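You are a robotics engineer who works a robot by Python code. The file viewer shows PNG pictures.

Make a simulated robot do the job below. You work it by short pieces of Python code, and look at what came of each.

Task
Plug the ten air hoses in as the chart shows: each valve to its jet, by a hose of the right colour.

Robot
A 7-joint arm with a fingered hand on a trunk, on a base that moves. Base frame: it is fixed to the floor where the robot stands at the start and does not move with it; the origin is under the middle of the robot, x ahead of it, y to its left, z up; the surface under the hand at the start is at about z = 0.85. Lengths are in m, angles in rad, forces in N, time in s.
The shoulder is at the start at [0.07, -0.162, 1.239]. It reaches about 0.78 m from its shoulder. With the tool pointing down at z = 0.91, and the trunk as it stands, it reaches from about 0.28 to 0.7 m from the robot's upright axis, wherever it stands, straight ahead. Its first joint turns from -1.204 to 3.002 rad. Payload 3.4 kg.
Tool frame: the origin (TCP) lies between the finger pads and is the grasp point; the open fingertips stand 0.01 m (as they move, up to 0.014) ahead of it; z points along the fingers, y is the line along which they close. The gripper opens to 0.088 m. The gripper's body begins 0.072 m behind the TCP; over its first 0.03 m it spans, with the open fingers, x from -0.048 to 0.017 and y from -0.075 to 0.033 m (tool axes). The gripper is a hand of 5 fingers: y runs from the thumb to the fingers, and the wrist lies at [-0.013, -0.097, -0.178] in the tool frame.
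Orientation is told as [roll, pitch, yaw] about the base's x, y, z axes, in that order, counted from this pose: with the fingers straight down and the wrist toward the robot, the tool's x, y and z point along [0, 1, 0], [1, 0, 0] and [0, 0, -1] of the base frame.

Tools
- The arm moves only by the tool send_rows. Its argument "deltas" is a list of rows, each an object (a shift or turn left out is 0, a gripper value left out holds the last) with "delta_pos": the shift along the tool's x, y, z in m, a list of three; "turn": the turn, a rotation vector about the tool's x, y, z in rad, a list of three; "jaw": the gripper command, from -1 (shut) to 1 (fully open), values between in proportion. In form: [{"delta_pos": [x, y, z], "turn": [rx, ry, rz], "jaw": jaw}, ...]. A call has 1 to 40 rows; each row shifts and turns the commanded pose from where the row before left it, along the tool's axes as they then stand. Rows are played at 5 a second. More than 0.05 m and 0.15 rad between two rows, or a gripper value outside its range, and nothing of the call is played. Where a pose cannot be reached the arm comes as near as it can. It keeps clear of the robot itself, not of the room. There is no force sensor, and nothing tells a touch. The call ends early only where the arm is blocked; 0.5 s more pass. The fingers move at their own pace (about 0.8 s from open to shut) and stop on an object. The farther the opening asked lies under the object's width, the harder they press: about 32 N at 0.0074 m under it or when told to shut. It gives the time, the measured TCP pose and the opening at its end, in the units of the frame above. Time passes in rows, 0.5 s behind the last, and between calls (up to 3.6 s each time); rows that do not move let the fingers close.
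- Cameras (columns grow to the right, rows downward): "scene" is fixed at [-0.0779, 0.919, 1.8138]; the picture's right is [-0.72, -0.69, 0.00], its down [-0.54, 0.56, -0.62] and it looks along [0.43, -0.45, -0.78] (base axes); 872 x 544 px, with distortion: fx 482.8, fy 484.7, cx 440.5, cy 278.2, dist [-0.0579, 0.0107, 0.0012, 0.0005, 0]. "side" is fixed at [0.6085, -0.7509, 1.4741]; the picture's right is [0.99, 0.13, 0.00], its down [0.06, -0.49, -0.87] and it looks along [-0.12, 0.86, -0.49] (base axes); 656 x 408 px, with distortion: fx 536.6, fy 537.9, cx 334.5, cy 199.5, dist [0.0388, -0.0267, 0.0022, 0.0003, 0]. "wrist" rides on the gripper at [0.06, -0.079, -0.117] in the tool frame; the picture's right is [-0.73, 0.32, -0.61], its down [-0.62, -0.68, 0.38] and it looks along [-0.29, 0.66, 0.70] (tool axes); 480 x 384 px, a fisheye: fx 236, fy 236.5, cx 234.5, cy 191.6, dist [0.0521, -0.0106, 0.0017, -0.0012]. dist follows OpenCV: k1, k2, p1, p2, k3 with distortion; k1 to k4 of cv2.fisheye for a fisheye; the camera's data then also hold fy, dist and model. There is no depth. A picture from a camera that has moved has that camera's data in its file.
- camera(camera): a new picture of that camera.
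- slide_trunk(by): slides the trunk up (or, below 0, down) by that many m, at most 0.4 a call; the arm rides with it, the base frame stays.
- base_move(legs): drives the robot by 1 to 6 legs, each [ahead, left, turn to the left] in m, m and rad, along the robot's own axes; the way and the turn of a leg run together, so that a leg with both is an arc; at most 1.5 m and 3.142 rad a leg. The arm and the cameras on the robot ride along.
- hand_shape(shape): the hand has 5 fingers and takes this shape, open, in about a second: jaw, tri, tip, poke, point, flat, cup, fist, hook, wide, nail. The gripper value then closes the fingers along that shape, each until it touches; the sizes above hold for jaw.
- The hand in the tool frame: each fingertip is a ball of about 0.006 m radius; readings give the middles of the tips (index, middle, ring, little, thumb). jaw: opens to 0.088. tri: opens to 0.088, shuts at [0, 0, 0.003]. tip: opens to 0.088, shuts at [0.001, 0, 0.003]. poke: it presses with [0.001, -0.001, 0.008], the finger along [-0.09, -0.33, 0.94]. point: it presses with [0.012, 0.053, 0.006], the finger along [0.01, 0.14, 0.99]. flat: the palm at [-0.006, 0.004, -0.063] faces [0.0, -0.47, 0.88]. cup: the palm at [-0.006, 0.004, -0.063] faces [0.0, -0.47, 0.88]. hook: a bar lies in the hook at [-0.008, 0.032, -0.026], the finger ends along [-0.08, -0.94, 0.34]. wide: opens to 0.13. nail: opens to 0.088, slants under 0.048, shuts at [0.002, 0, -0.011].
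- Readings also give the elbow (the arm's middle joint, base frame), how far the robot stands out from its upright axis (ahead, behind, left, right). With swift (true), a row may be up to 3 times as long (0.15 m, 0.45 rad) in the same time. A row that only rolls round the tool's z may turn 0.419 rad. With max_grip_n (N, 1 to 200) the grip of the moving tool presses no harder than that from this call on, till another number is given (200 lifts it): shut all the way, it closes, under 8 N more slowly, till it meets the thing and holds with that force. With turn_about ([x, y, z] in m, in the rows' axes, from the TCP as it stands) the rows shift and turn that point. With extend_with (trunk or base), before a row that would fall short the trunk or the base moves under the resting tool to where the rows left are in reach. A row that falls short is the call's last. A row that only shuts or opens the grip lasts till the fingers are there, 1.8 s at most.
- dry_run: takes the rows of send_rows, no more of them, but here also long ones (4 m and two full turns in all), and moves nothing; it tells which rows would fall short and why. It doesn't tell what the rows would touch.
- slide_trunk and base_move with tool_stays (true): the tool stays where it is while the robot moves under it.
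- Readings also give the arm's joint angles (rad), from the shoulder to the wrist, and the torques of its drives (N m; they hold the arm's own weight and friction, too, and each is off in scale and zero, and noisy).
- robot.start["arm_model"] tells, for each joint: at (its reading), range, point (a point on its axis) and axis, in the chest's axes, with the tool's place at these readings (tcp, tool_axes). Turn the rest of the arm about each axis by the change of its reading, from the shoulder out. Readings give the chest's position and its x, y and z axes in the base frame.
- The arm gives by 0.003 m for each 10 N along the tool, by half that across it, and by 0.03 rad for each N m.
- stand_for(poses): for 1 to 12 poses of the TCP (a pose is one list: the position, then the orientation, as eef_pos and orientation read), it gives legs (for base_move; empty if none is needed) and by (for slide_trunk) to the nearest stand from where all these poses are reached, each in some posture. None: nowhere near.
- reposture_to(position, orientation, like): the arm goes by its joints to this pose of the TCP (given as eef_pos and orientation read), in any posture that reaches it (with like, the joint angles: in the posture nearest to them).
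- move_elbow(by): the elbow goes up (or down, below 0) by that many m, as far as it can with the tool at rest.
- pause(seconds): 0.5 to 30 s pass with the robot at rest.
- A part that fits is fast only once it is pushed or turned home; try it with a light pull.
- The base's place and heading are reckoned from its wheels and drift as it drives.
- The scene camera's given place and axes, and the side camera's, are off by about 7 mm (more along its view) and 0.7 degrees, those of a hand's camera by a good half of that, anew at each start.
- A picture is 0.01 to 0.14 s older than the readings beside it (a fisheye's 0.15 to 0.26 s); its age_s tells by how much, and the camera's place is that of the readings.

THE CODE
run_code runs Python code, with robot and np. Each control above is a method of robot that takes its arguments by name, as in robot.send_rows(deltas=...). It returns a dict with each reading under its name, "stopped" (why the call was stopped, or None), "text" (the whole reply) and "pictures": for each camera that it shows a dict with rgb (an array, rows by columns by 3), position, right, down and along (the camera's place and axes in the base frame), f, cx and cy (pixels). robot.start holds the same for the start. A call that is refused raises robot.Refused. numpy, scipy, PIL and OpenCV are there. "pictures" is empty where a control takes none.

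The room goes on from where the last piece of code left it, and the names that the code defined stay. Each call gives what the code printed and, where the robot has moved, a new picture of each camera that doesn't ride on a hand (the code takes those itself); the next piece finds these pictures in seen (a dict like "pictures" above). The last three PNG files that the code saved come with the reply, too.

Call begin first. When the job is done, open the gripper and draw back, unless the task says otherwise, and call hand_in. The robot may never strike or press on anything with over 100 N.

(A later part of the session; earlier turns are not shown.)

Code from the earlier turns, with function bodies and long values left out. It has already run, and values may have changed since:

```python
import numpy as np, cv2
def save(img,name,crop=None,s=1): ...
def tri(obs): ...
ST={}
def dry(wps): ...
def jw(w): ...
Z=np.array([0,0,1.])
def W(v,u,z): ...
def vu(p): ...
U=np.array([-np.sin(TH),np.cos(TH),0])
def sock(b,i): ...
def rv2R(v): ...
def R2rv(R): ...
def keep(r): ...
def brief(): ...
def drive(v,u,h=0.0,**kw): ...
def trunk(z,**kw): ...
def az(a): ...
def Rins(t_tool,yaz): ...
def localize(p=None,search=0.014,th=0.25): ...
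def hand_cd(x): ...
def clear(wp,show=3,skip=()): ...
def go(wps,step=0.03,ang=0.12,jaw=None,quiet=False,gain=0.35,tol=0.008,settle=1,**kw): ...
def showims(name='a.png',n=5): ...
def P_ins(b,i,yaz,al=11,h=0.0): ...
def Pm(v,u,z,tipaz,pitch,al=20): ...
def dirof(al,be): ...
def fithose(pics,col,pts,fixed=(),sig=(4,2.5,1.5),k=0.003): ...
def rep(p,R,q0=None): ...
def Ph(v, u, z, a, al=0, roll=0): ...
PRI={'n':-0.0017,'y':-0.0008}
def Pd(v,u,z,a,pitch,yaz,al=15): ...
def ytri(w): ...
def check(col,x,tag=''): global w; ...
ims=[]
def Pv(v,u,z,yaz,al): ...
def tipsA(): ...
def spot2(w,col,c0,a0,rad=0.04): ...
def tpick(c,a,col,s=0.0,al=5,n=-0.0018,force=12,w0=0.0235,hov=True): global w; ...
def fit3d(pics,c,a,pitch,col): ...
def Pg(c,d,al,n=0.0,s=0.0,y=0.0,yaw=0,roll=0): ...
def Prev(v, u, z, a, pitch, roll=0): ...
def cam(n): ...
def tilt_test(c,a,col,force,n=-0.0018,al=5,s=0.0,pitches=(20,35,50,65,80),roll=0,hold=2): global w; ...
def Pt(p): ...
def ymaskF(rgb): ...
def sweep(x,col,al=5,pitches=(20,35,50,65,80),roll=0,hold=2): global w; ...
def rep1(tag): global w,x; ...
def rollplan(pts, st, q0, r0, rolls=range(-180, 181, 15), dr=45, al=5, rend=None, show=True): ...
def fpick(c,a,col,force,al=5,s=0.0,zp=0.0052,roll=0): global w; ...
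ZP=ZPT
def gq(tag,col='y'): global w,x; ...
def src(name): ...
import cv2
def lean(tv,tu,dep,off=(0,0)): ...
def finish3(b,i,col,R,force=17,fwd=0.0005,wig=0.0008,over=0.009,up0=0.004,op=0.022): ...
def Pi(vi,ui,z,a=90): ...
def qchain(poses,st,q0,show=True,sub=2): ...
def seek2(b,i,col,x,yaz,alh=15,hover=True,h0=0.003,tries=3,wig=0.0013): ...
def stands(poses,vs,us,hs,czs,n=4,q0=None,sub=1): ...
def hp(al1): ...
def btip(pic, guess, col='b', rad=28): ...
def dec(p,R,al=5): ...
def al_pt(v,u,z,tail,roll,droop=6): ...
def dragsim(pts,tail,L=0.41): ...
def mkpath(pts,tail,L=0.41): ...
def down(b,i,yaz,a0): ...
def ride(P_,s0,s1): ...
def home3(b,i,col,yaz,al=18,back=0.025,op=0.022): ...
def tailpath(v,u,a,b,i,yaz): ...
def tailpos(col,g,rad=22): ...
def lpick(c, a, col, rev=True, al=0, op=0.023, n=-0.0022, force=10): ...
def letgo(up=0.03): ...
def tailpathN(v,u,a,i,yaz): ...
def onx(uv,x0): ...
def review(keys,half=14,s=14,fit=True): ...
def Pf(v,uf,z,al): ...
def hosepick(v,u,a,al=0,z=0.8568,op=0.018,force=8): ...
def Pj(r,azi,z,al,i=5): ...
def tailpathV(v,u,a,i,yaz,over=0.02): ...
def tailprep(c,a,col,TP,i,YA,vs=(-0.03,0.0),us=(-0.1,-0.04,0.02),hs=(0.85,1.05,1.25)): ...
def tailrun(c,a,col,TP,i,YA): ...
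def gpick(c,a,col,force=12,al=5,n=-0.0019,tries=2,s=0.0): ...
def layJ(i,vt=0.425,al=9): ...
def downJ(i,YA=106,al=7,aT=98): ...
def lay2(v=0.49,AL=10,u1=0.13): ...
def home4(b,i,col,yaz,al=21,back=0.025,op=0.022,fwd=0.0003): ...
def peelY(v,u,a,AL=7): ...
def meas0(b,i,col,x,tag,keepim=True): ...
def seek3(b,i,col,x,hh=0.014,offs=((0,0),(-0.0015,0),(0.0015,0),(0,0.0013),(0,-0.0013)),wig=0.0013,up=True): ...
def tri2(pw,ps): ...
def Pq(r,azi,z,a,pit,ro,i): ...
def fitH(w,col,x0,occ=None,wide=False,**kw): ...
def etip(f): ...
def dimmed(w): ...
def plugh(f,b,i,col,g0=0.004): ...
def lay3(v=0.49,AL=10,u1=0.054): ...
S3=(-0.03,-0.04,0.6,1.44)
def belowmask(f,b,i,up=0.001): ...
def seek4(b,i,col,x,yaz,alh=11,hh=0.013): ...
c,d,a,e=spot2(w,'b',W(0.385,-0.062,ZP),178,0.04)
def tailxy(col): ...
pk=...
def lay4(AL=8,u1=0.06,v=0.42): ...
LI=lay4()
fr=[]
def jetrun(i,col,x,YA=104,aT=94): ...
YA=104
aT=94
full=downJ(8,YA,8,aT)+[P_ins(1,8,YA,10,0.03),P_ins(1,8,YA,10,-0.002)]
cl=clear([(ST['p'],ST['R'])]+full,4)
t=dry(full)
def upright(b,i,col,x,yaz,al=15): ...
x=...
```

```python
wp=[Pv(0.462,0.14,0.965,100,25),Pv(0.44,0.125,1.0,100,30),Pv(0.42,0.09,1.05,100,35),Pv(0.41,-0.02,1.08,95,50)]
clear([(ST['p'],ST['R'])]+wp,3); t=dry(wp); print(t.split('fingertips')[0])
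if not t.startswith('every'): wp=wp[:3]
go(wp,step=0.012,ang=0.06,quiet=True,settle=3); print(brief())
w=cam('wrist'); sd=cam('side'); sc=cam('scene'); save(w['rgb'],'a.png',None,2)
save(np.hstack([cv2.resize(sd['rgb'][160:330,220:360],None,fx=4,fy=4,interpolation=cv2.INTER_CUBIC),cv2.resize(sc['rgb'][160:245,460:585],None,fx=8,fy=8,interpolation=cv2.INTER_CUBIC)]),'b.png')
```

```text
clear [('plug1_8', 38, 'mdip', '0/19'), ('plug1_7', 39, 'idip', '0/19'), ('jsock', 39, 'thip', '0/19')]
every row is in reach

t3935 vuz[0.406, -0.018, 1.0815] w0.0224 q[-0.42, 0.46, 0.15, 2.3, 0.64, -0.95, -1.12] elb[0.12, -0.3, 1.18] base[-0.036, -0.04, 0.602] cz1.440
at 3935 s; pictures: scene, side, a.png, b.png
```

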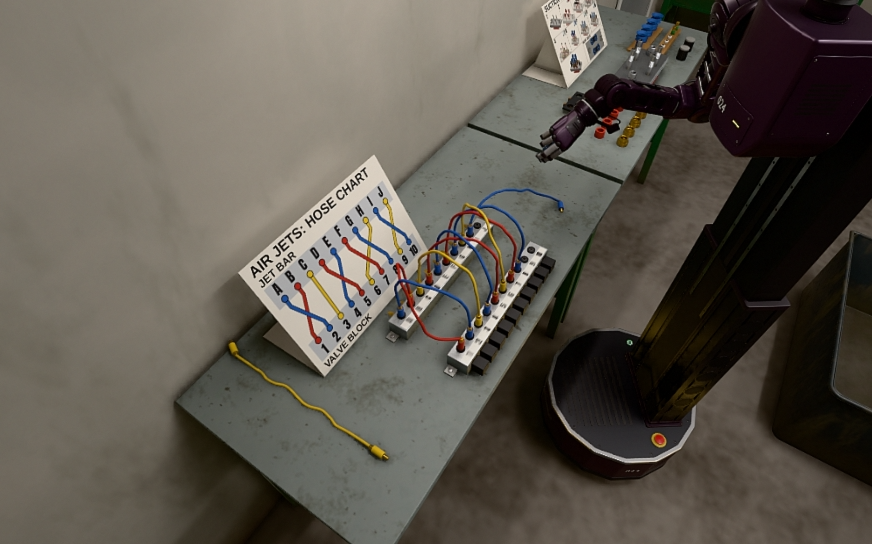

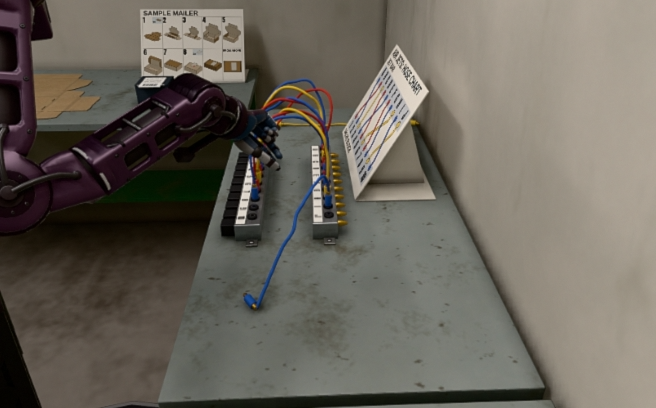

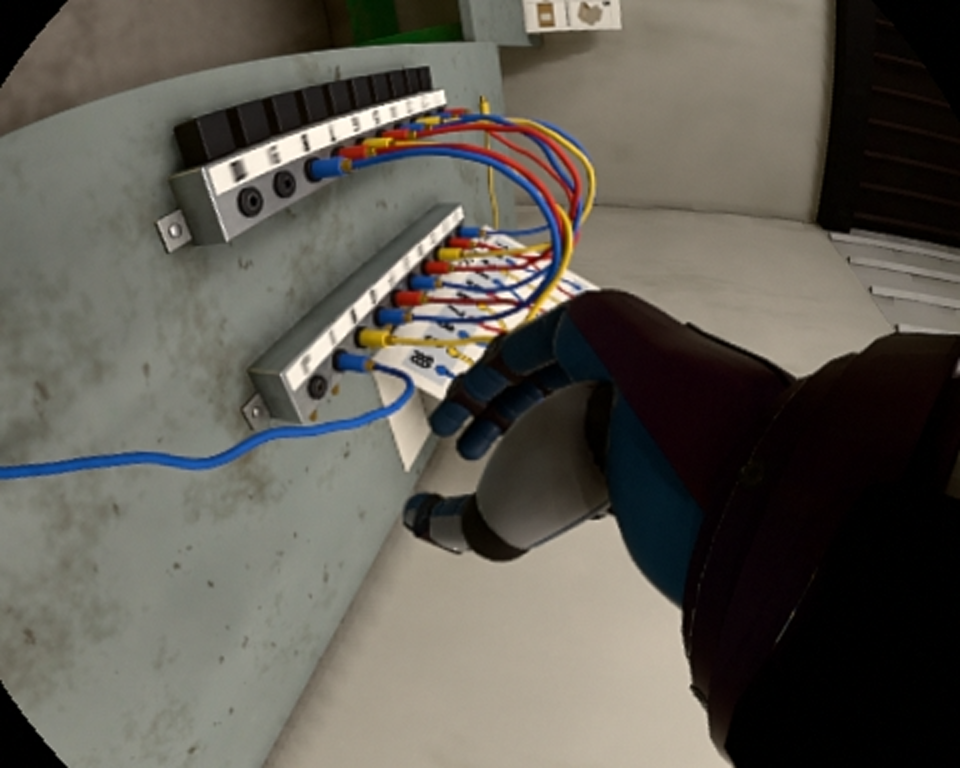

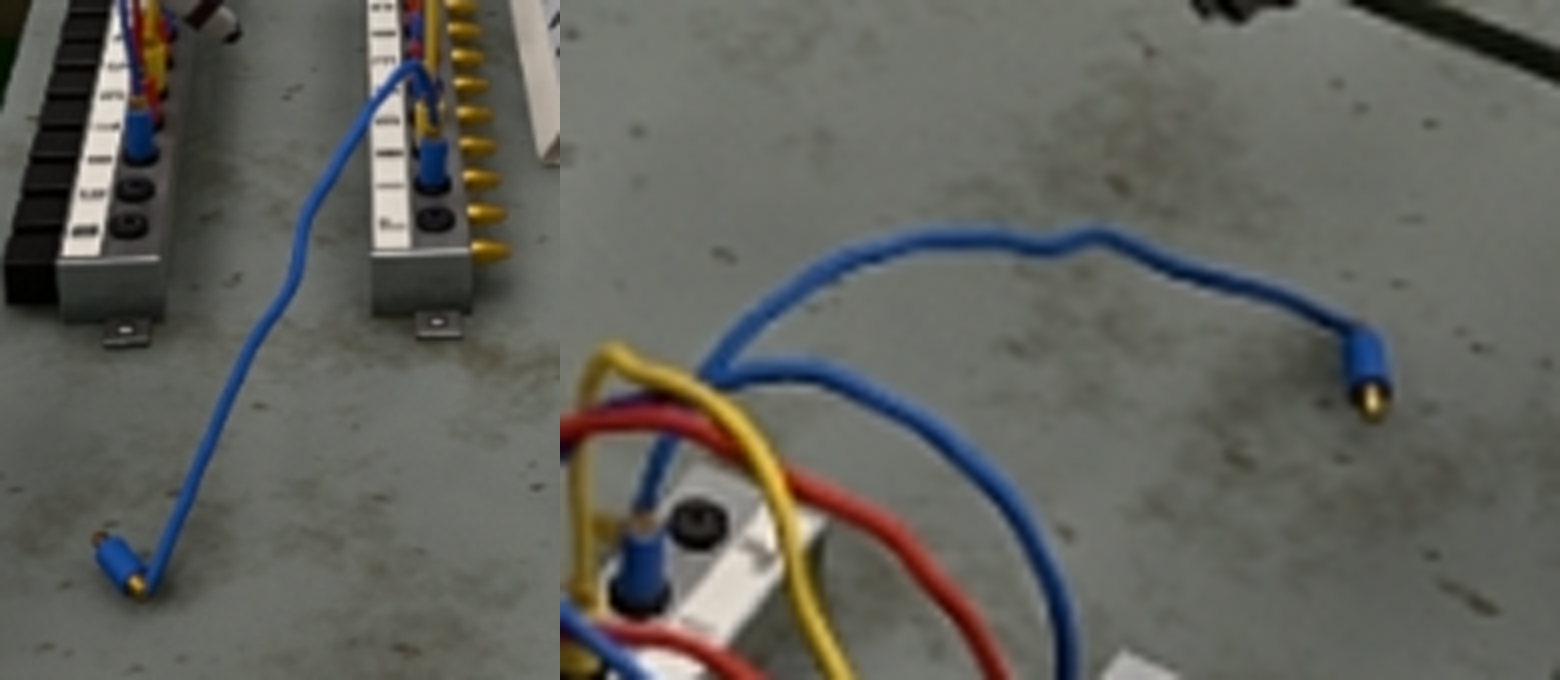

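```python
pts=[]
for ps,pc in [((257,307),(559,201)),((267,285),(549,196)),((279,256),(535,191)),((294,228),(524,190.5))]:
    X,e=tri([(sd,np.array(ps,float)),(sc,np.array(pc,float))]); print(vu(X).round(3),np.abs(e).max().round(1)); pts.append(tuple(vu(X)))
HX,P=fithose([w,sd,sc],'b',pts); print(vu(HX[::3]).round(3))
r_=fit3d([sc,sd],W(0.355,-0.10,ZP),122,0,'b'); J_=r_[0]-0.019*r_[1]; k=np.argmin(abs(np.linalg.norm(HX-J_,axis=1)-0.047)); hv,hu,hz=vu(HX[k]); d=vu(HX[k+3]-HX[max(k-3,0)]); ha=np.degrees(np.arctan2(d[1],d[0])); el=np.degrees(np.arcsin(d[2]/np.linalg.norm(d))); print(vu(J_),hv,hu,hz,ha,el)
G=Ph(hv,hu,hz,ha,el)
MV=[G,Ph(hv-0.005,hu-0.012,0.93,ha,el),Pq(0.318,247,0.93,68,-36,0,8),Pq(0.297,247,0.91,67,-32,0,8),Pq(0.278,247.5,0.891,66,-27,0,8),Pq(0.263,248,0.874,66,-20,0,8)]
o=stands(MV,(-0.16,-0.12,-0.08,-0.04),(-0.16,-0.1,-0.04),(0.4,0.6,0.8),[1.44,1.36],q0=list(ST['q']),n=4)
```

```text
[ 0.369 -0.127  0.859] 0.5
[ 0.39  -0.101  0.886] 1.6
[ 0.415 -0.061  0.92 ] 4.0
[ 0.436 -0.016  0.948] 0.7
[[ 0.357 -0.116  0.86 ]
 [ 0.366 -0.116  0.865]
 [ 0.375 -0.113  0.872]
 [ 0.384 -0.103  0.883]
 [ 0.393 -0.087  0.897]
 [ 0.402 -0.068  0.912]
 [ 0.412 -0.051  0.926]
 [ 0.423 -0.037  0.938]
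 [ 0.434 -0.024  0.95 ]]
fit3d [ 0.3575 -0.1113  0.8598] [120.3  -0. ] r0.20
[ 0.3671 -0.1277  0.8598] 0.386933051824278 -0.09853560346956763 0.8873371526420829 59.82375719464083 37.349050088801434
[-0.16 -0.04  0.8   1.36] [0.64, 0.62, 0.5, 0.63, 0.65, 0.53] [-0.4  0.2  0.5  1.7  0.1 -0.6  1.3] [-0.3  0.5  0.3  1.7  0.  -0.9  1.3]
[-0.16 -0.04  0.6   1.36] [0.73, 0.64, 0.68, 0.71, 0.61, 0.49] [-0.3  0.3  0.2  1.7  0.  -0.6  1.4] [-0.1  0.6 -0.2  1.6  0.  -0.9  1.5]
[-0.16 -0.04  0.4   1.36] [0.74, 0.6, 0.75, 0.67, 0.58, 0.48] [-0.1  0.4 -0.   1.6 -0.  -0.7  1.4] [ 0.2  0.6 -0.5  1.5  0.  -0.9  1.6]
[-0.12 -0.04  0.6   1.36] [0.7, 0.54, 0.56, 0.63, 0.58, 0.45] [-0.4  0.3  0.2  1.8 -0.1 -0.6  1.5] [-0.2  0.6 -0.1  1.7 -0.1 -1.   1.5]
at 3935 s; pictures: none, as the robot has not moved
```

```python
drive(-0.15,-0.04,0.6,tool_stays=True); trunk(1.38,tool_stays=True)
G=Ph(0.388,-0.099,0.887,64,35); pre=(G[0]-0.05*G[1][:,2],G[1]); wp=[Ph(0.39,-0.12,1.02,70,35),pre]
t=dry(wp+[G]+MV[1:]); print(t.split('fingertips')[0]); assert t.startswith('every')
go(wp,step=0.02,quiet=True,settle=3,jaw=jw(0.026)); w=localize(cam('wrist'),0.02); sc=cam('scene'); sd2=cam('side')
HX,P=fithose([w,sd,sc],'b',[(0.380,-0.112,0.874),(0.39,-0.095,0.89),(0.403,-0.068,0.912),(0.42,-0.04,0.935)],sig=(5,2.5,1.5)); print(vu(HX[::3]).round(3))
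k=np.argmin(abs(np.linalg.norm(HX-J_,axis=1)-0.047)); hv,hu,hz=vu(HX[k]); d=vu(HX[k+3]-HX[max(k-3,0)]); ha=np.degrees(np.arctan2(d[1],d[0])); el=np.degrees(np.arcsin(d[2]/np.linalg.norm(d))); print(hv,hu,hz,ha,el)
assert np.linalg.norm(np.array([hv,hu,hz])-[0.388,-0.099,0.887])<0.012
G=Ph(hv,hu,hz,float(np.clip(ha,55,72)),float(np.clip(el,28,42))); G=(G[0]+0.003*G[1][:,2],G[1])
go([(G[0]-0.025*G[1][:,2],G[1]),G],step=0.008,quiet=True,settle=3); w1=cam('wrist')
keep(robot.send_rows(deltas=[{'jaw':-1},{'jaw':-1},{},{}],max_grip_n=6)); w0=cam('wrist'); T=tipsA(); print(T[[0,1,4]].tolist())
save(np.hstack([w1['rgb'],w0['rgb']]),'a.png',None,1.6)
```

```text
drive t3938 vuz[0.4038, -0.0216, 1.0814] w0.0224 q[-0.1, 0.62, 0.1, 1.92, 0.87, -0.92, -1.22] elb[0.1, -0.28, 1.19] base[-0.153, -0.039, 0.595] cz1.438 
trunk t3939 vuz[0.4058, -0.0221, 1.0822] w0.0224 q[-0.06, 0.68, 0.15, 2.05, 0.88, -1.07, -1.1] elb[0.12, -0.29, 1.14] base[-0.153, -0.039, 0.595] cz1.382 
every row is in reach

localize: too few sockets 0
[[ 0.376 -0.115  0.871]
 [ 0.381 -0.109  0.879]
 [ 0.386 -0.101  0.888]
 [ 0.392 -0.09   0.897]
 [ 0.399 -0.076  0.908]
 [ 0.406 -0.062  0.918]
 [ 0.412 -0.052  0.926]
 [ 0.418 -0.044  0.933]
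 [ 0.423 -0.039  0.939]]
0.38818006593154686 -0.09756415084100895 0.8908366510137267 60.28643427254987 38.276150225218416
[[8.7, 0.2, 2.5], [-8.3, 2.4, 5.3], [-0.1, -13.6, 4.1]]
at 3949 s; pictures: scene, side, a.png
```

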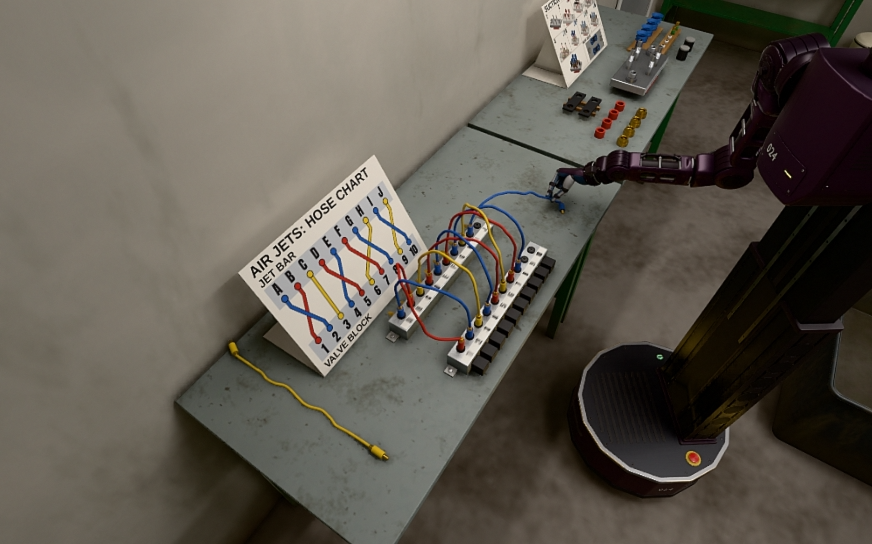

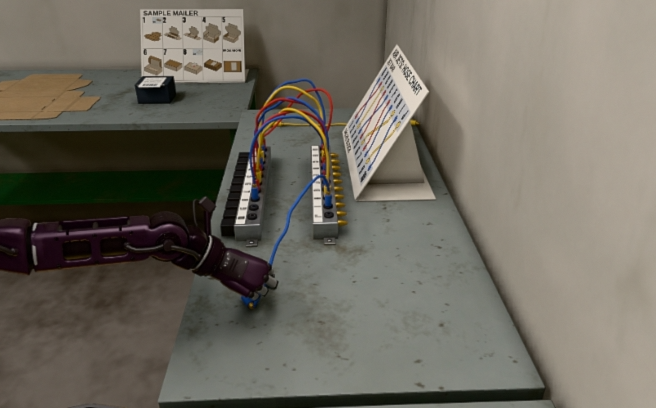

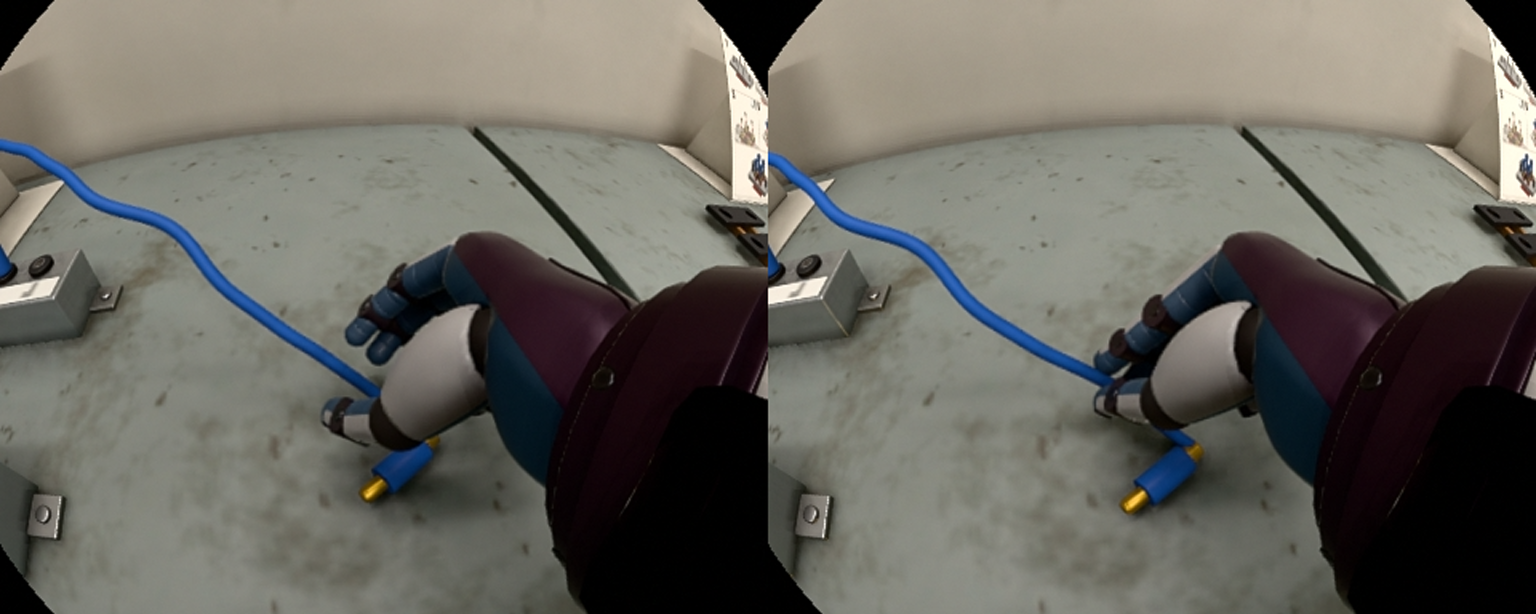

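```python
MV=[Ph(0.385,-0.11,0.915,62,37),Pq(0.318,247,0.935,66,-36,0,8),Pq(0.297,247,0.911,66,-32,0,8),Pq(0.278,247.5,0.891,66,-27,0,8),Pq(0.263,248,0.874,66,-20,0,8)]
go(MV[:2],step=0.008,ang=0.06,quiet=True,settle=8); w0=cam('wrist'); T=tipsA(); print(T[[0,1,4]].tolist())
go(MV[2:],step=0.006,ang=0.05,quiet=True,settle=3); w=cam('wrist'); print(tipsA()[[0,1,4]].tolist())
save(np.hstack([cv2.resize(k['rgb'][120:330,130:340],None,fx=3,fy=3,interpolation=cv2.INTER_CUBIC) for k in (w0,w)]),'a.png')
```

```text
[[8.7, 0.2, 2.5], [-8.3, 2.4, 5.3], [-0.1, -13.6, 4.1]]
[[8.7, 0.2, 2.5], [-8.0, 2.7, 5.0], [-0.1, -13.6, 4.1]]
at 3957 s; pictures: scene, side, a.png
```

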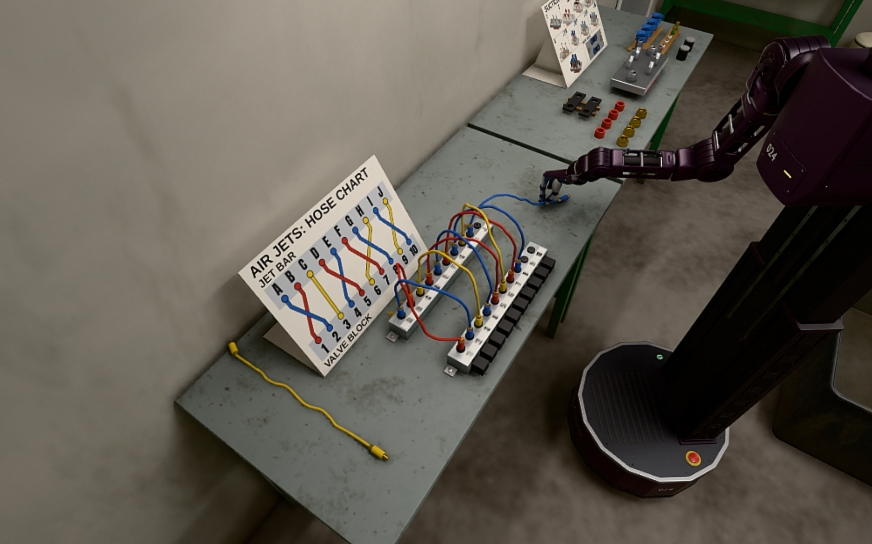

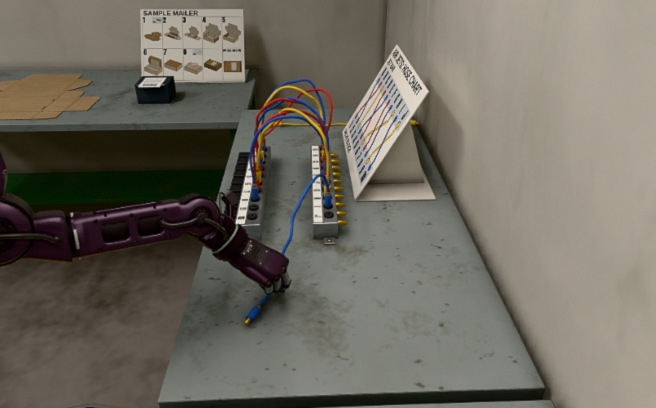

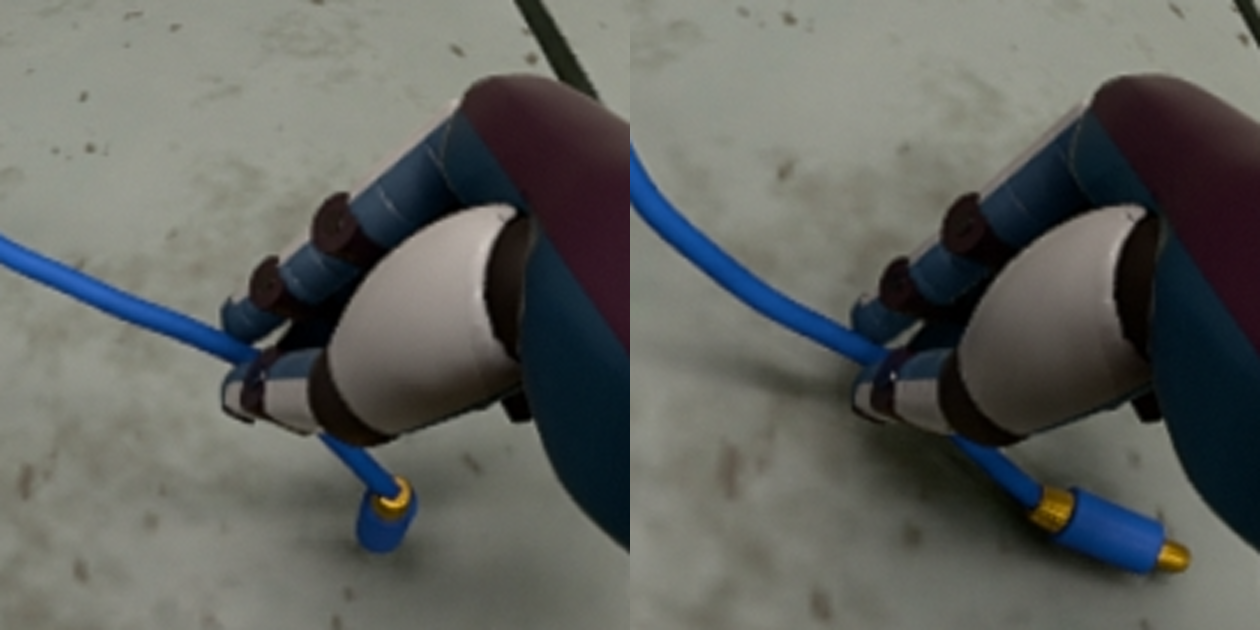

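```python
keep(robot.send_rows(deltas=[{'jaw':jw(v_)} for v_ in (0.004,0.008,0.012,0.018,0.024,0.03,0.04,0.05)]+[{}]*2,max_grip_n=12))
R=ST['R']; go([(ST['p']-0.03*R[:,2]+0.004*R[:,1],R),(ST['p']-0.07*R[:,2]+0.03*Z+0.004*R[:,1],R)],step=0.008,quiet=True,settle=5)
trunk(1.44)
sc=cam('scene'); sd=cam('side'); tl=tailxy('b'); print(tl)
c,_,a,pit=fit3d([sc,sd],W(tl[0]+0.003,tl[1]+0.008,ZP),248,0,'b'); c=W(*vu(c)[:2],ZP); v,u,_=vu(c); YA=102; s=vu(sock(0,9))
TP=[Pm(v+0.004,u+0.022,0.905,(a+250)/2,42,5),Pd(v-0.005,u+0.075,0.97,244,68,146,7),Pd(0.345,(u+0.075+s[1]-0.02)/2,0.995,222,68,126,7),Pd(0.338,s[1]-0.02,0.995,200,70,YA+6,7),Pd(0.338,s[1]+0.02,0.985,184,72,YA,7)]
for P in TP: dec(*P)
full=[Ph(*vu(c),a,5)]+TP+[P_ins(0,9,YA,15,0.01),P_ins(0,9,YA,18,0.0),P_ins(0,9,YA,21,0.0)]; clear(full,4)
o=stands(full,(-0.07,-0.04,-0.01),(-0.2,-0.14,-0.08),(0.7,0.85,1.05),[1.44],q0=[0.6,1.0,-1.7,1.0,-0.8,0.9,0.6],n=4)
```

```text
trunk t3966 vuz[0.3993, -0.1138, 1.0319] w0.0487 q[-0.19, 0.42, 0.25, 1.94, 0.09, -1.18, 1.1] elb[0.05, -0.25, 1.16] base[-0.153, -0.039, 0.595] cz1.437 
[ 0.466  -0.1824]
fit3d [ 0.4669 -0.1807  0.8594] [251.3   2.5] r0.11
[ 0.471 -0.159  0.905] a 251 pitch 42 roll -0 y [-0.94  0.33 -0.  ] z [ 0.2   0.57 -0.8 ]
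[ 0.462 -0.106  0.97 ] a 243 pitch 66 roll -7 y [-0.84  0.54 -0.05] z [ 0.5   0.72 -0.48]
[ 0.345 -0.005  0.995] a 222 pitch 66 roll -5 y [-0.6   0.8  -0.04] z [ 0.71  0.51 -0.48]
[0.338 0.096 0.995] a 200 pitch 68 roll -2 y [-0.31  0.95 -0.01] z [ 0.85  0.27 -0.45]
[0.338 0.136 0.985] a 185 pitch 70 roll 7 y [-0.19  0.98  0.04] z [ 0.89  0.19 -0.42]
clear [('vsock', 14, 'idip', '41/42'), ('valve', 15, 'idip', '41/42'), ('table', 15, 'thip', '0/42'), ('coil', 20, 'ipip', '41/42')]
[-0.01 -0.14  1.05  1.44] [0.14, 0.32, 0.47, 0.53, 0.3, 0.3, 0.55, 0.61, 0.56] [ 0.4  0.8 -1.7  0.3 -0.4  1.3  0.3] [-0.2  0.3 -0.5  1.4  1.5  0.7 -2.4]
[-0.01 -0.2   1.05  1.44] [0.14, 0.45, 0.65, 0.53, 0.22, 0.06, 0.13, 0.25, 0.32] [ 0.5  0.8 -1.7  0.3 -0.5  1.3  0.4] [-0.1 -0.1 -0.1  1.2  1.   0.4 -2.3]
[-0.01 -0.14  0.85  1.44] [0.0, 0.36, 0.62, 0.54, 0.32, 0.15, 0.23, 0.32, 0.35] [ 0.6  0.7 -1.8  0.2 -0.6  1.3  0.4] [-0.2 -0.1 -0.2  1.3  0.8  0.3 -2.1]
[-0.01 -0.08  0.85  1.44] [-0.14, -26.32, -40.99, -38.27, -37.89, -36.99, -38.03, -37.21, -36.46] [ 0.5  0.7 -1.8  0.1 -0.5  1.4  0.2] [ 3.  -0.4 -1.2  0.  -0.   1.4  2.6]
at 3966 s; pictures: scene, side
```

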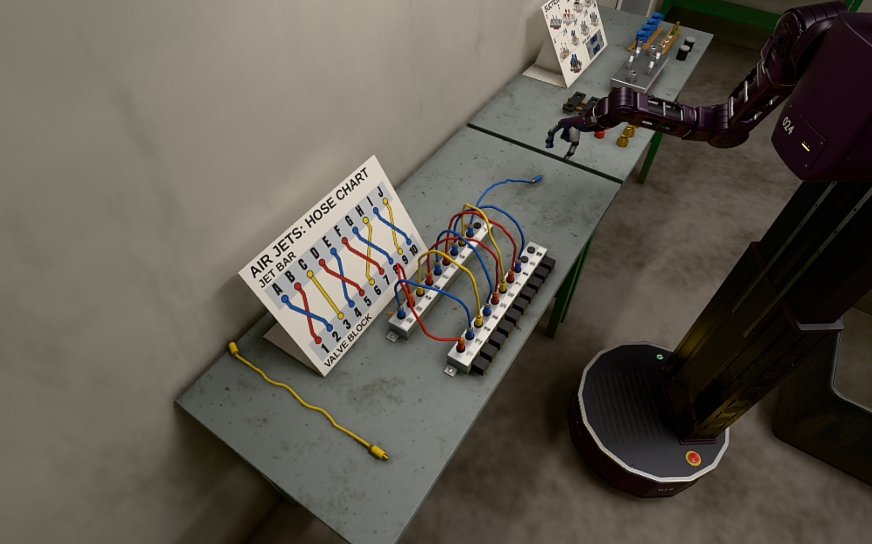

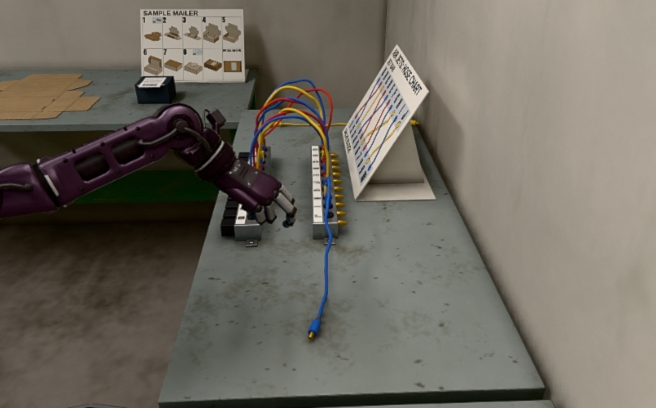

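```python
TP[1]=Pd(v-0.03,u+0.075,0.97,246,68,148,7)
full=[Ph(*vu(c),a,5)]+TP+[P_ins(0,9,YA,15,0.01),P_ins(0,9,YA,18,0.0),P_ins(0,9,YA,21,0.0)]
o=stands(full,(-0.01,0.03),(-0.22,-0.16,-0.1,-0.05),(0.85,1.05,1.25),[1.44,1.39,1.35],q0=[0.5,1.0,-1.7,0.8,-0.6,1.1,0.4],n=6)
qchain([Ph(*vu(c),a,5),Ph(v+0.007,u+0.025,0.94,a,5)],o[0][1],o[0][2])
```

```text
[ 0.03 -0.05  0.85  1.44] [0.33, 0.31, 0.43, 0.52, 0.28, 0.29, 0.58, 0.7, 0.67] [ 0.5  1.  -1.8  0.7 -0.6  1.1  0.4] [-0.4  0.3 -0.6  1.5  1.3  0.6 -2.3]
[-0.01 -0.22  0.85  1.39] [0.26, 0.59, 0.83, 0.41, 0.43, 0.45, 0.52, 0.54, 0.57] [ 0.9  0.8 -1.9  0.8 -0.7  1.1  0.7] [ 0.1  0.2 -0.8  1.3 -1.3 -0.7  0.3]
[-0.01 -0.22  0.85  1.35] [0.3, 0.63, 0.69, 0.26, 0.46, 0.47, 0.54, 0.57, 0.59] [ 1.   1.  -1.9  1.  -0.8  1.1  0.9] [ 0.1  0.2 -0.8  1.5 -1.1 -0.7  0.1]
[-0.01 -0.05  0.85  1.39] [0.25, 0.25, 0.39, 0.37, 0.28, 0.23, 0.45, 0.45, 0.39] [ 0.7  1.1 -1.8  0.8 -0.6  1.2  0.4] [-0.3  0.5 -0.7  1.7  1.7  0.7 -2.6]
[-0.01 -0.1   1.05  1.39] [0.33, 0.31, 0.31, 0.34, 0.26, 0.21, 0.41, 0.4, 0.36] [ 0.5  1.2 -1.7  0.9 -0.5  1.1  0.4] [-0.3  0.5 -0.6  1.7  1.8  0.8 -2.6]
[ 0.03 -0.05  1.05  1.44] [0.36, 0.22, 0.26, 0.46, 0.38, 0.34, 0.56, 0.65, 0.66] [ 0.2  1.1 -1.6  0.7 -0.4  1.1  0.2] [-0.5  0.3 -0.5  1.5  1.2  0.7 -2.3]
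[ 0.03 -0.05  0.85  1.44] [0.33, 0.4] [ 0.5  1.  -1.8  0.7 -0.6  1.1  0.4] [ 0.7  1.3 -1.8  1.2 -0.8  1.   0.7]
at 3966 s; pictures: none, as the robot has not moved
```

```python
go([(ST['p']+0.05*Z-0.04*U,ST['R'])],quiet=True)
drive(-0.012,-0.20,0.85); trunk(1.39)
rep(*Ph(v+0.0,u-0.01,1.02,a-10,5),q0=[0.9,1.3,-1.8,1.5,-0.9,1.0,1.1])
go([Ph(v+0.007,u+0.02,0.94,a,5)],quiet=True,settle=3,jaw=jw(0.027))
w=localize(cam('wrist'),0.025); c,d,a,e=spot2(w,'b',c,a,0.04)
t=dry([Ph(*vu(c),a,5)]+TP+[P_ins(0,9,YA,15,0.01)]); print(t.split('fingertips')[0]); save(w['rgb'],'a.png',None,1.5)
```

```text
drive t3970 vuz[0.55, -0.1667, 1.0816] w0.0487 q[-0.26, 0.51, 0.39, 2.07, 0.25, -1.29, 1.06] elb[0.25, -0.39, 1.17] base[-0.006, -0.199, 0.854] cz1.437 
trunk t3971 vuz[0.551, -0.1691, 1.0341] w0.0487 q[-0.27, 0.52, 0.39, 2.07, 0.25, -1.28, 1.06] elb[0.26, -0.39, 1.13] base[-0.006, -0.199, 0.854] cz1.390 
like [ 1.22  1.36 -1.84  1.54 -0.92  1.16  1.23] 0.25
repost t3974 vuz[0.4683, -0.1895, 1.0237] w0.0487 q[1.15, 1.37, -1.74, 1.56, -0.95, 1.17, 1.26] elb[0.44, -0.39, 1.34] base[-0.006, -0.199, 0.854] cz1.387 
localize: too few sockets 0
spot [ 0.4683 -0.1825  0.8578] 251.2 r0.09 1884
every row is in reach
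at 3976 s; pictures: scene, side, a.png
```

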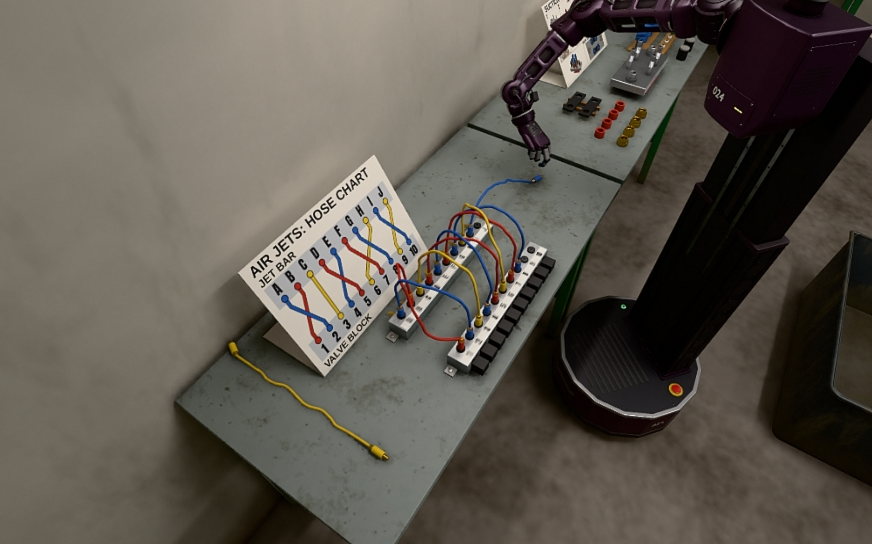

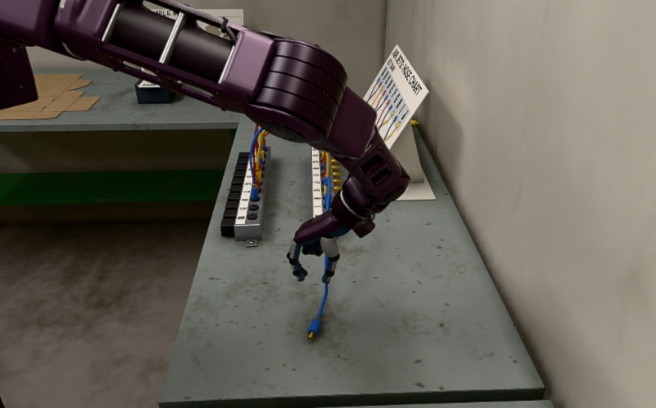

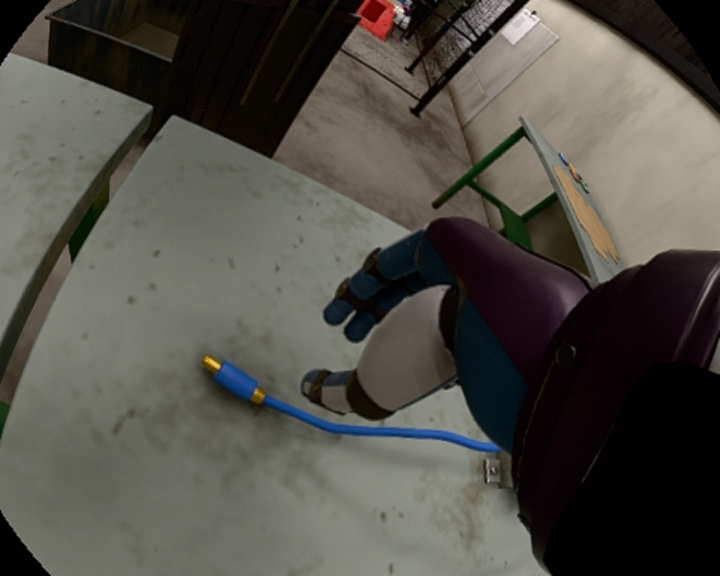

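```python
ims.clear()
try:
    x=gpick(c,a,'b',tries=3); PRI['y']=0.5*PRI['y']+0.5*(ytri(cam('wrist'))/1000+0.0004)
    go(TP[:2],step=0.02,ang=0.09,quiet=True,settle=2); x=check('b',x,'p2'); assert ST['he']<0.27
    go(TP[2:4],step=0.018,ang=0.09,quiet=True,settle=2); x=check('b',x,'p4'); assert ST['he']<0.27 and x[3]>np.radians(-6)
    w=localize(cam('wrist'),0.025)
    go(TP[4:],step=0.012,ang=0.09,quiet=True,settle=2); x=check('b',x,'over'); assert ST['he']<0.27 and x[3]>np.radians(-8)
    ok,x=seek4(0,9,'b',x,YA,alh=13); print(ok)
    if ok: d,x=upright(0,9,'b',x,YA,16); print(d)
finally: showims('b.png')
```

```text
plug [ 0.4676 -0.1827  0.8578] 251.5 res 0.078 moved [-0.7 -0.3 -0. ]
   down [-1.3 -0.9  2.6] [ 4.7 -2.3] r0.11
   down [-0.7 -1.2  2. ] [ 4.7 -2.9] r0.12
   down [ 0.7 -1.4  1.3] [ 4.7 -2.3] r0.11
   down [ 1.3 -0.7  1. ] [ 4.6 -2.5] r0.11
   shut [ 1.6 -2.4  2.1] [ 4.6 -3.2] r0.14 tips y 0.3 0.0142
   lifted [ 1.8 -3.1  1.5] [ 5.3 -1.9] r0.12 ty 0.8 w 0.012
   depth [2.  3.4 1.9] [[7.7, 12.5, 3.2], [-7.0, 12.4, 3.2], [-0.7, -10.9, 2.3]]
   p2 [ 1.3 -3.   1.4] [ 4.5 -1.7] r0.11 ty 0.8 w 0.0119
   p4 [ 1.6 -2.3  1.6] [4.4 0.3] r0.16 ty 0.3 w 0.0129
localize: too few sockets 1
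   over [ 0.1 -2.1  1.5] [ 9.1 -0.6] r0.13 ty 0.2 w 0.0115
   high [ 1.  -1.9  1.5] [ 5.1 -1.1] r0.16 ray -5.3 side -0.5 z 11.8 tilt [-7. -2.] 50 [-2.5 -2.6 -0.2]
   high [ 1.1 -2.   1.4] [ 5.1 -1. ] r0.15 ray 0.0 side -0.9 z 13.0 tilt [-8. -2.] 50 [ 1.2 -0.4  0.2]
   low [ 1.  -2.1  1.5] [ 6.7 -0.6] r0.15 ray 1.2 side -3.1 z 2.6 tilt [-6. -2.] F [ 0.  0. -0.]
   in [-0.3 -1.8  1.4] [13.2 -1.7] r0.14 ray 2.3 side 0.1 z -1.4 tilt [ 0. -2.] F [-1. -0. -2.]
   in [-0.3 -2.   1.4] [12.7 -1.4] r0.13 ray 2.1 side -0.6 z -3.1 tilt [-0. -1.] F [-0.  0. -3.]
   in [ 0.1 -2.1  1.4] [13.  -1.1] r0.16 ray 2.3 side -0.9 z -2.1 tilt [ 0. -1.] F [-1. -0. -2.]
True
   upright [-0.1 -1.6  1.3] [11.4 -0.6] r0.17 ray -0.7 side 0.2 z -5.0 tilt [-5. -1.] F [-1. -0. -3.]
-0.0050010938962381495
at 4008 s; pictures: scene, side, b.png
```

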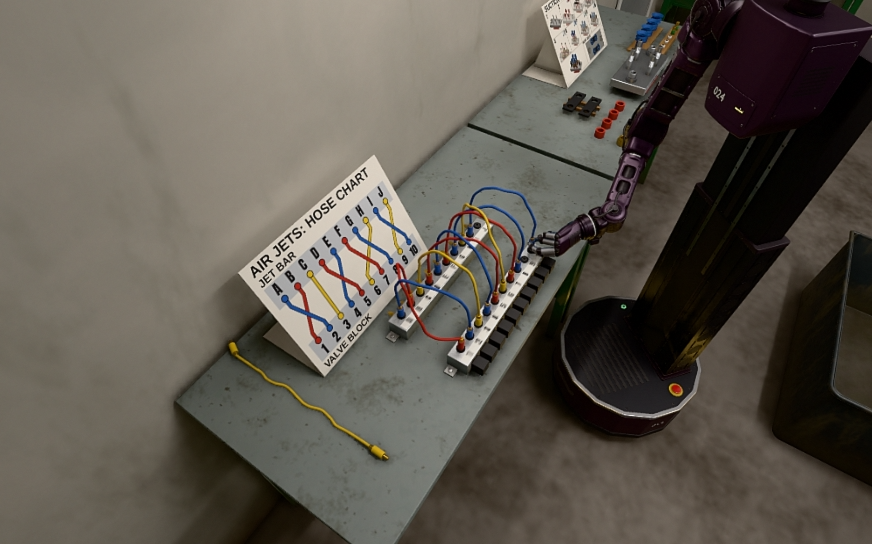

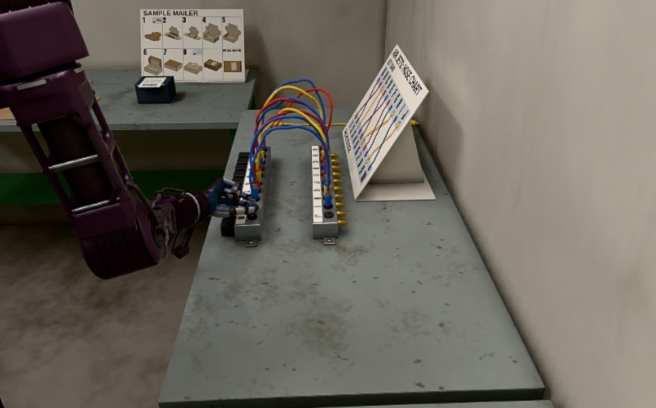

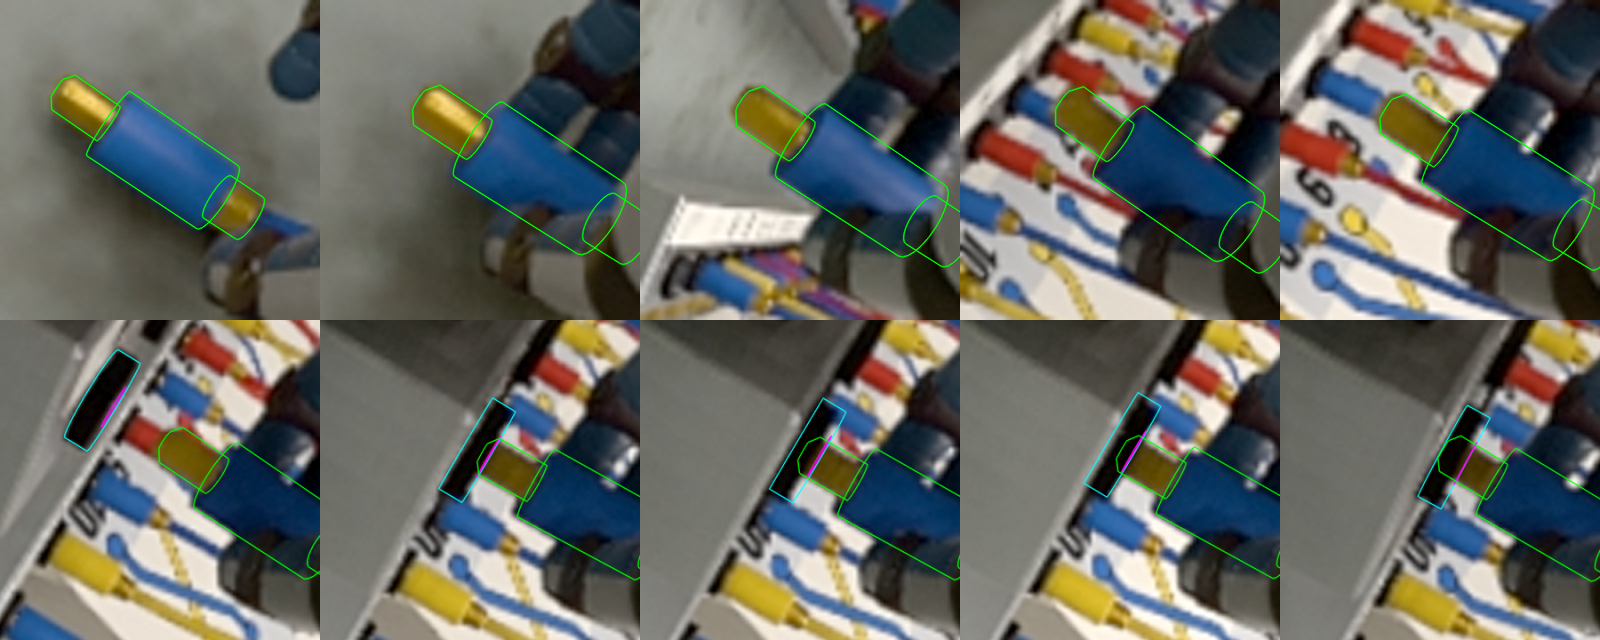

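```python
ims.clear()
try: print(home4(0,9,'b',YA,back=0.035))
finally: showims('b.png')
```

```text
open t4011.3 gap 7.0 r0.19 brass 92 rel [ 3.1 -1.3  6.1] F [ 0.  1. -0.] [[7.5, 17.7, 2.3], [-0.7, -17.3, 1.4]] 46
   push lag 7.2 t4016.3 gap 5.8 r0.31 brass 93 rel [-1.5  1.7 -8.3] F [ -6.  -3. -17.] [[5.4, 7.0, 2.9], [-6.9, -5.3, -0.2]] 43
   more lag 6.9 t4018.4 gap 6.0 r0.31 brass 98 rel [-2.5  1.  -8.5] F [ -8.  -3. -17.] [[5.4, 7.0, 2.9], [-6.9, -5.3, -0.2]] 39
   more lag 7.7 t4020.5 gap 5.8 r0.31 brass 98 rel [-3.7  0.9 -9.4] F [ -8.  -3. -19.] [[5.4, 7.0, 2.9], [-8.0, -4.1, -1.8]] 35
   look t4024.3 gap 7.4 r0.20 brass 104 rel [5.7 2.2 4.4] F [ 0.  1. -0.] [[6.1, 16.6, 2.7], [0.2, -17.6, 3.2]] 45
   open t4025.2 gap 7.6 r0.20 brass 106 rel [3.  1.  4.5] F [0. 1. 1.] [[6.1, 16.6, 2.7], [0.2, -17.6, 3.2]] 46
   push lag 6.6 t4030.9 gap 6.8 r0.34 brass 116 rel [-3.4 -0.  -5.6] F [ -5.  -4. -18.] [[8.1, 8.8, 3.6], [-6.3, -4.3, 0.5]] 38
   more lag 6.9 t4033.0 gap 7.2 r0.36 brass 122 rel [-4.5 -0.9 -5.7] F [ -4.  -5. -15.] [[8.1, 8.8, 3.6], [-8.0, -3.1, -0.5]] 36
   more lag 7.6 t4035.1 gap 7.1 r0.37 brass 131 rel [-5.8 -2.3 -5.4] F [ -3.  -8. -19.] [[7.4, 7.8, 3.1], [-8.2, -2.1, -0.8]] 39
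   look t4039.8 gap 10.2 r0.28 brass 133 rel [5.2 4.3 3.7] F [ 1. -1.  1.] [[8.1, 16.3, 3.3], [-0.1, -18.8, 2.8]] 43
   free t4041.7 gap 6.6 r0.21 brass 36 rel [14.7  2.3 48.6] F [-1. -2.  1.] [[8.1, 16.3, 3.3], [-0.1, -18.8, 2.8]] 24
False
at 4043 s; pictures: scene, side, b.png
```

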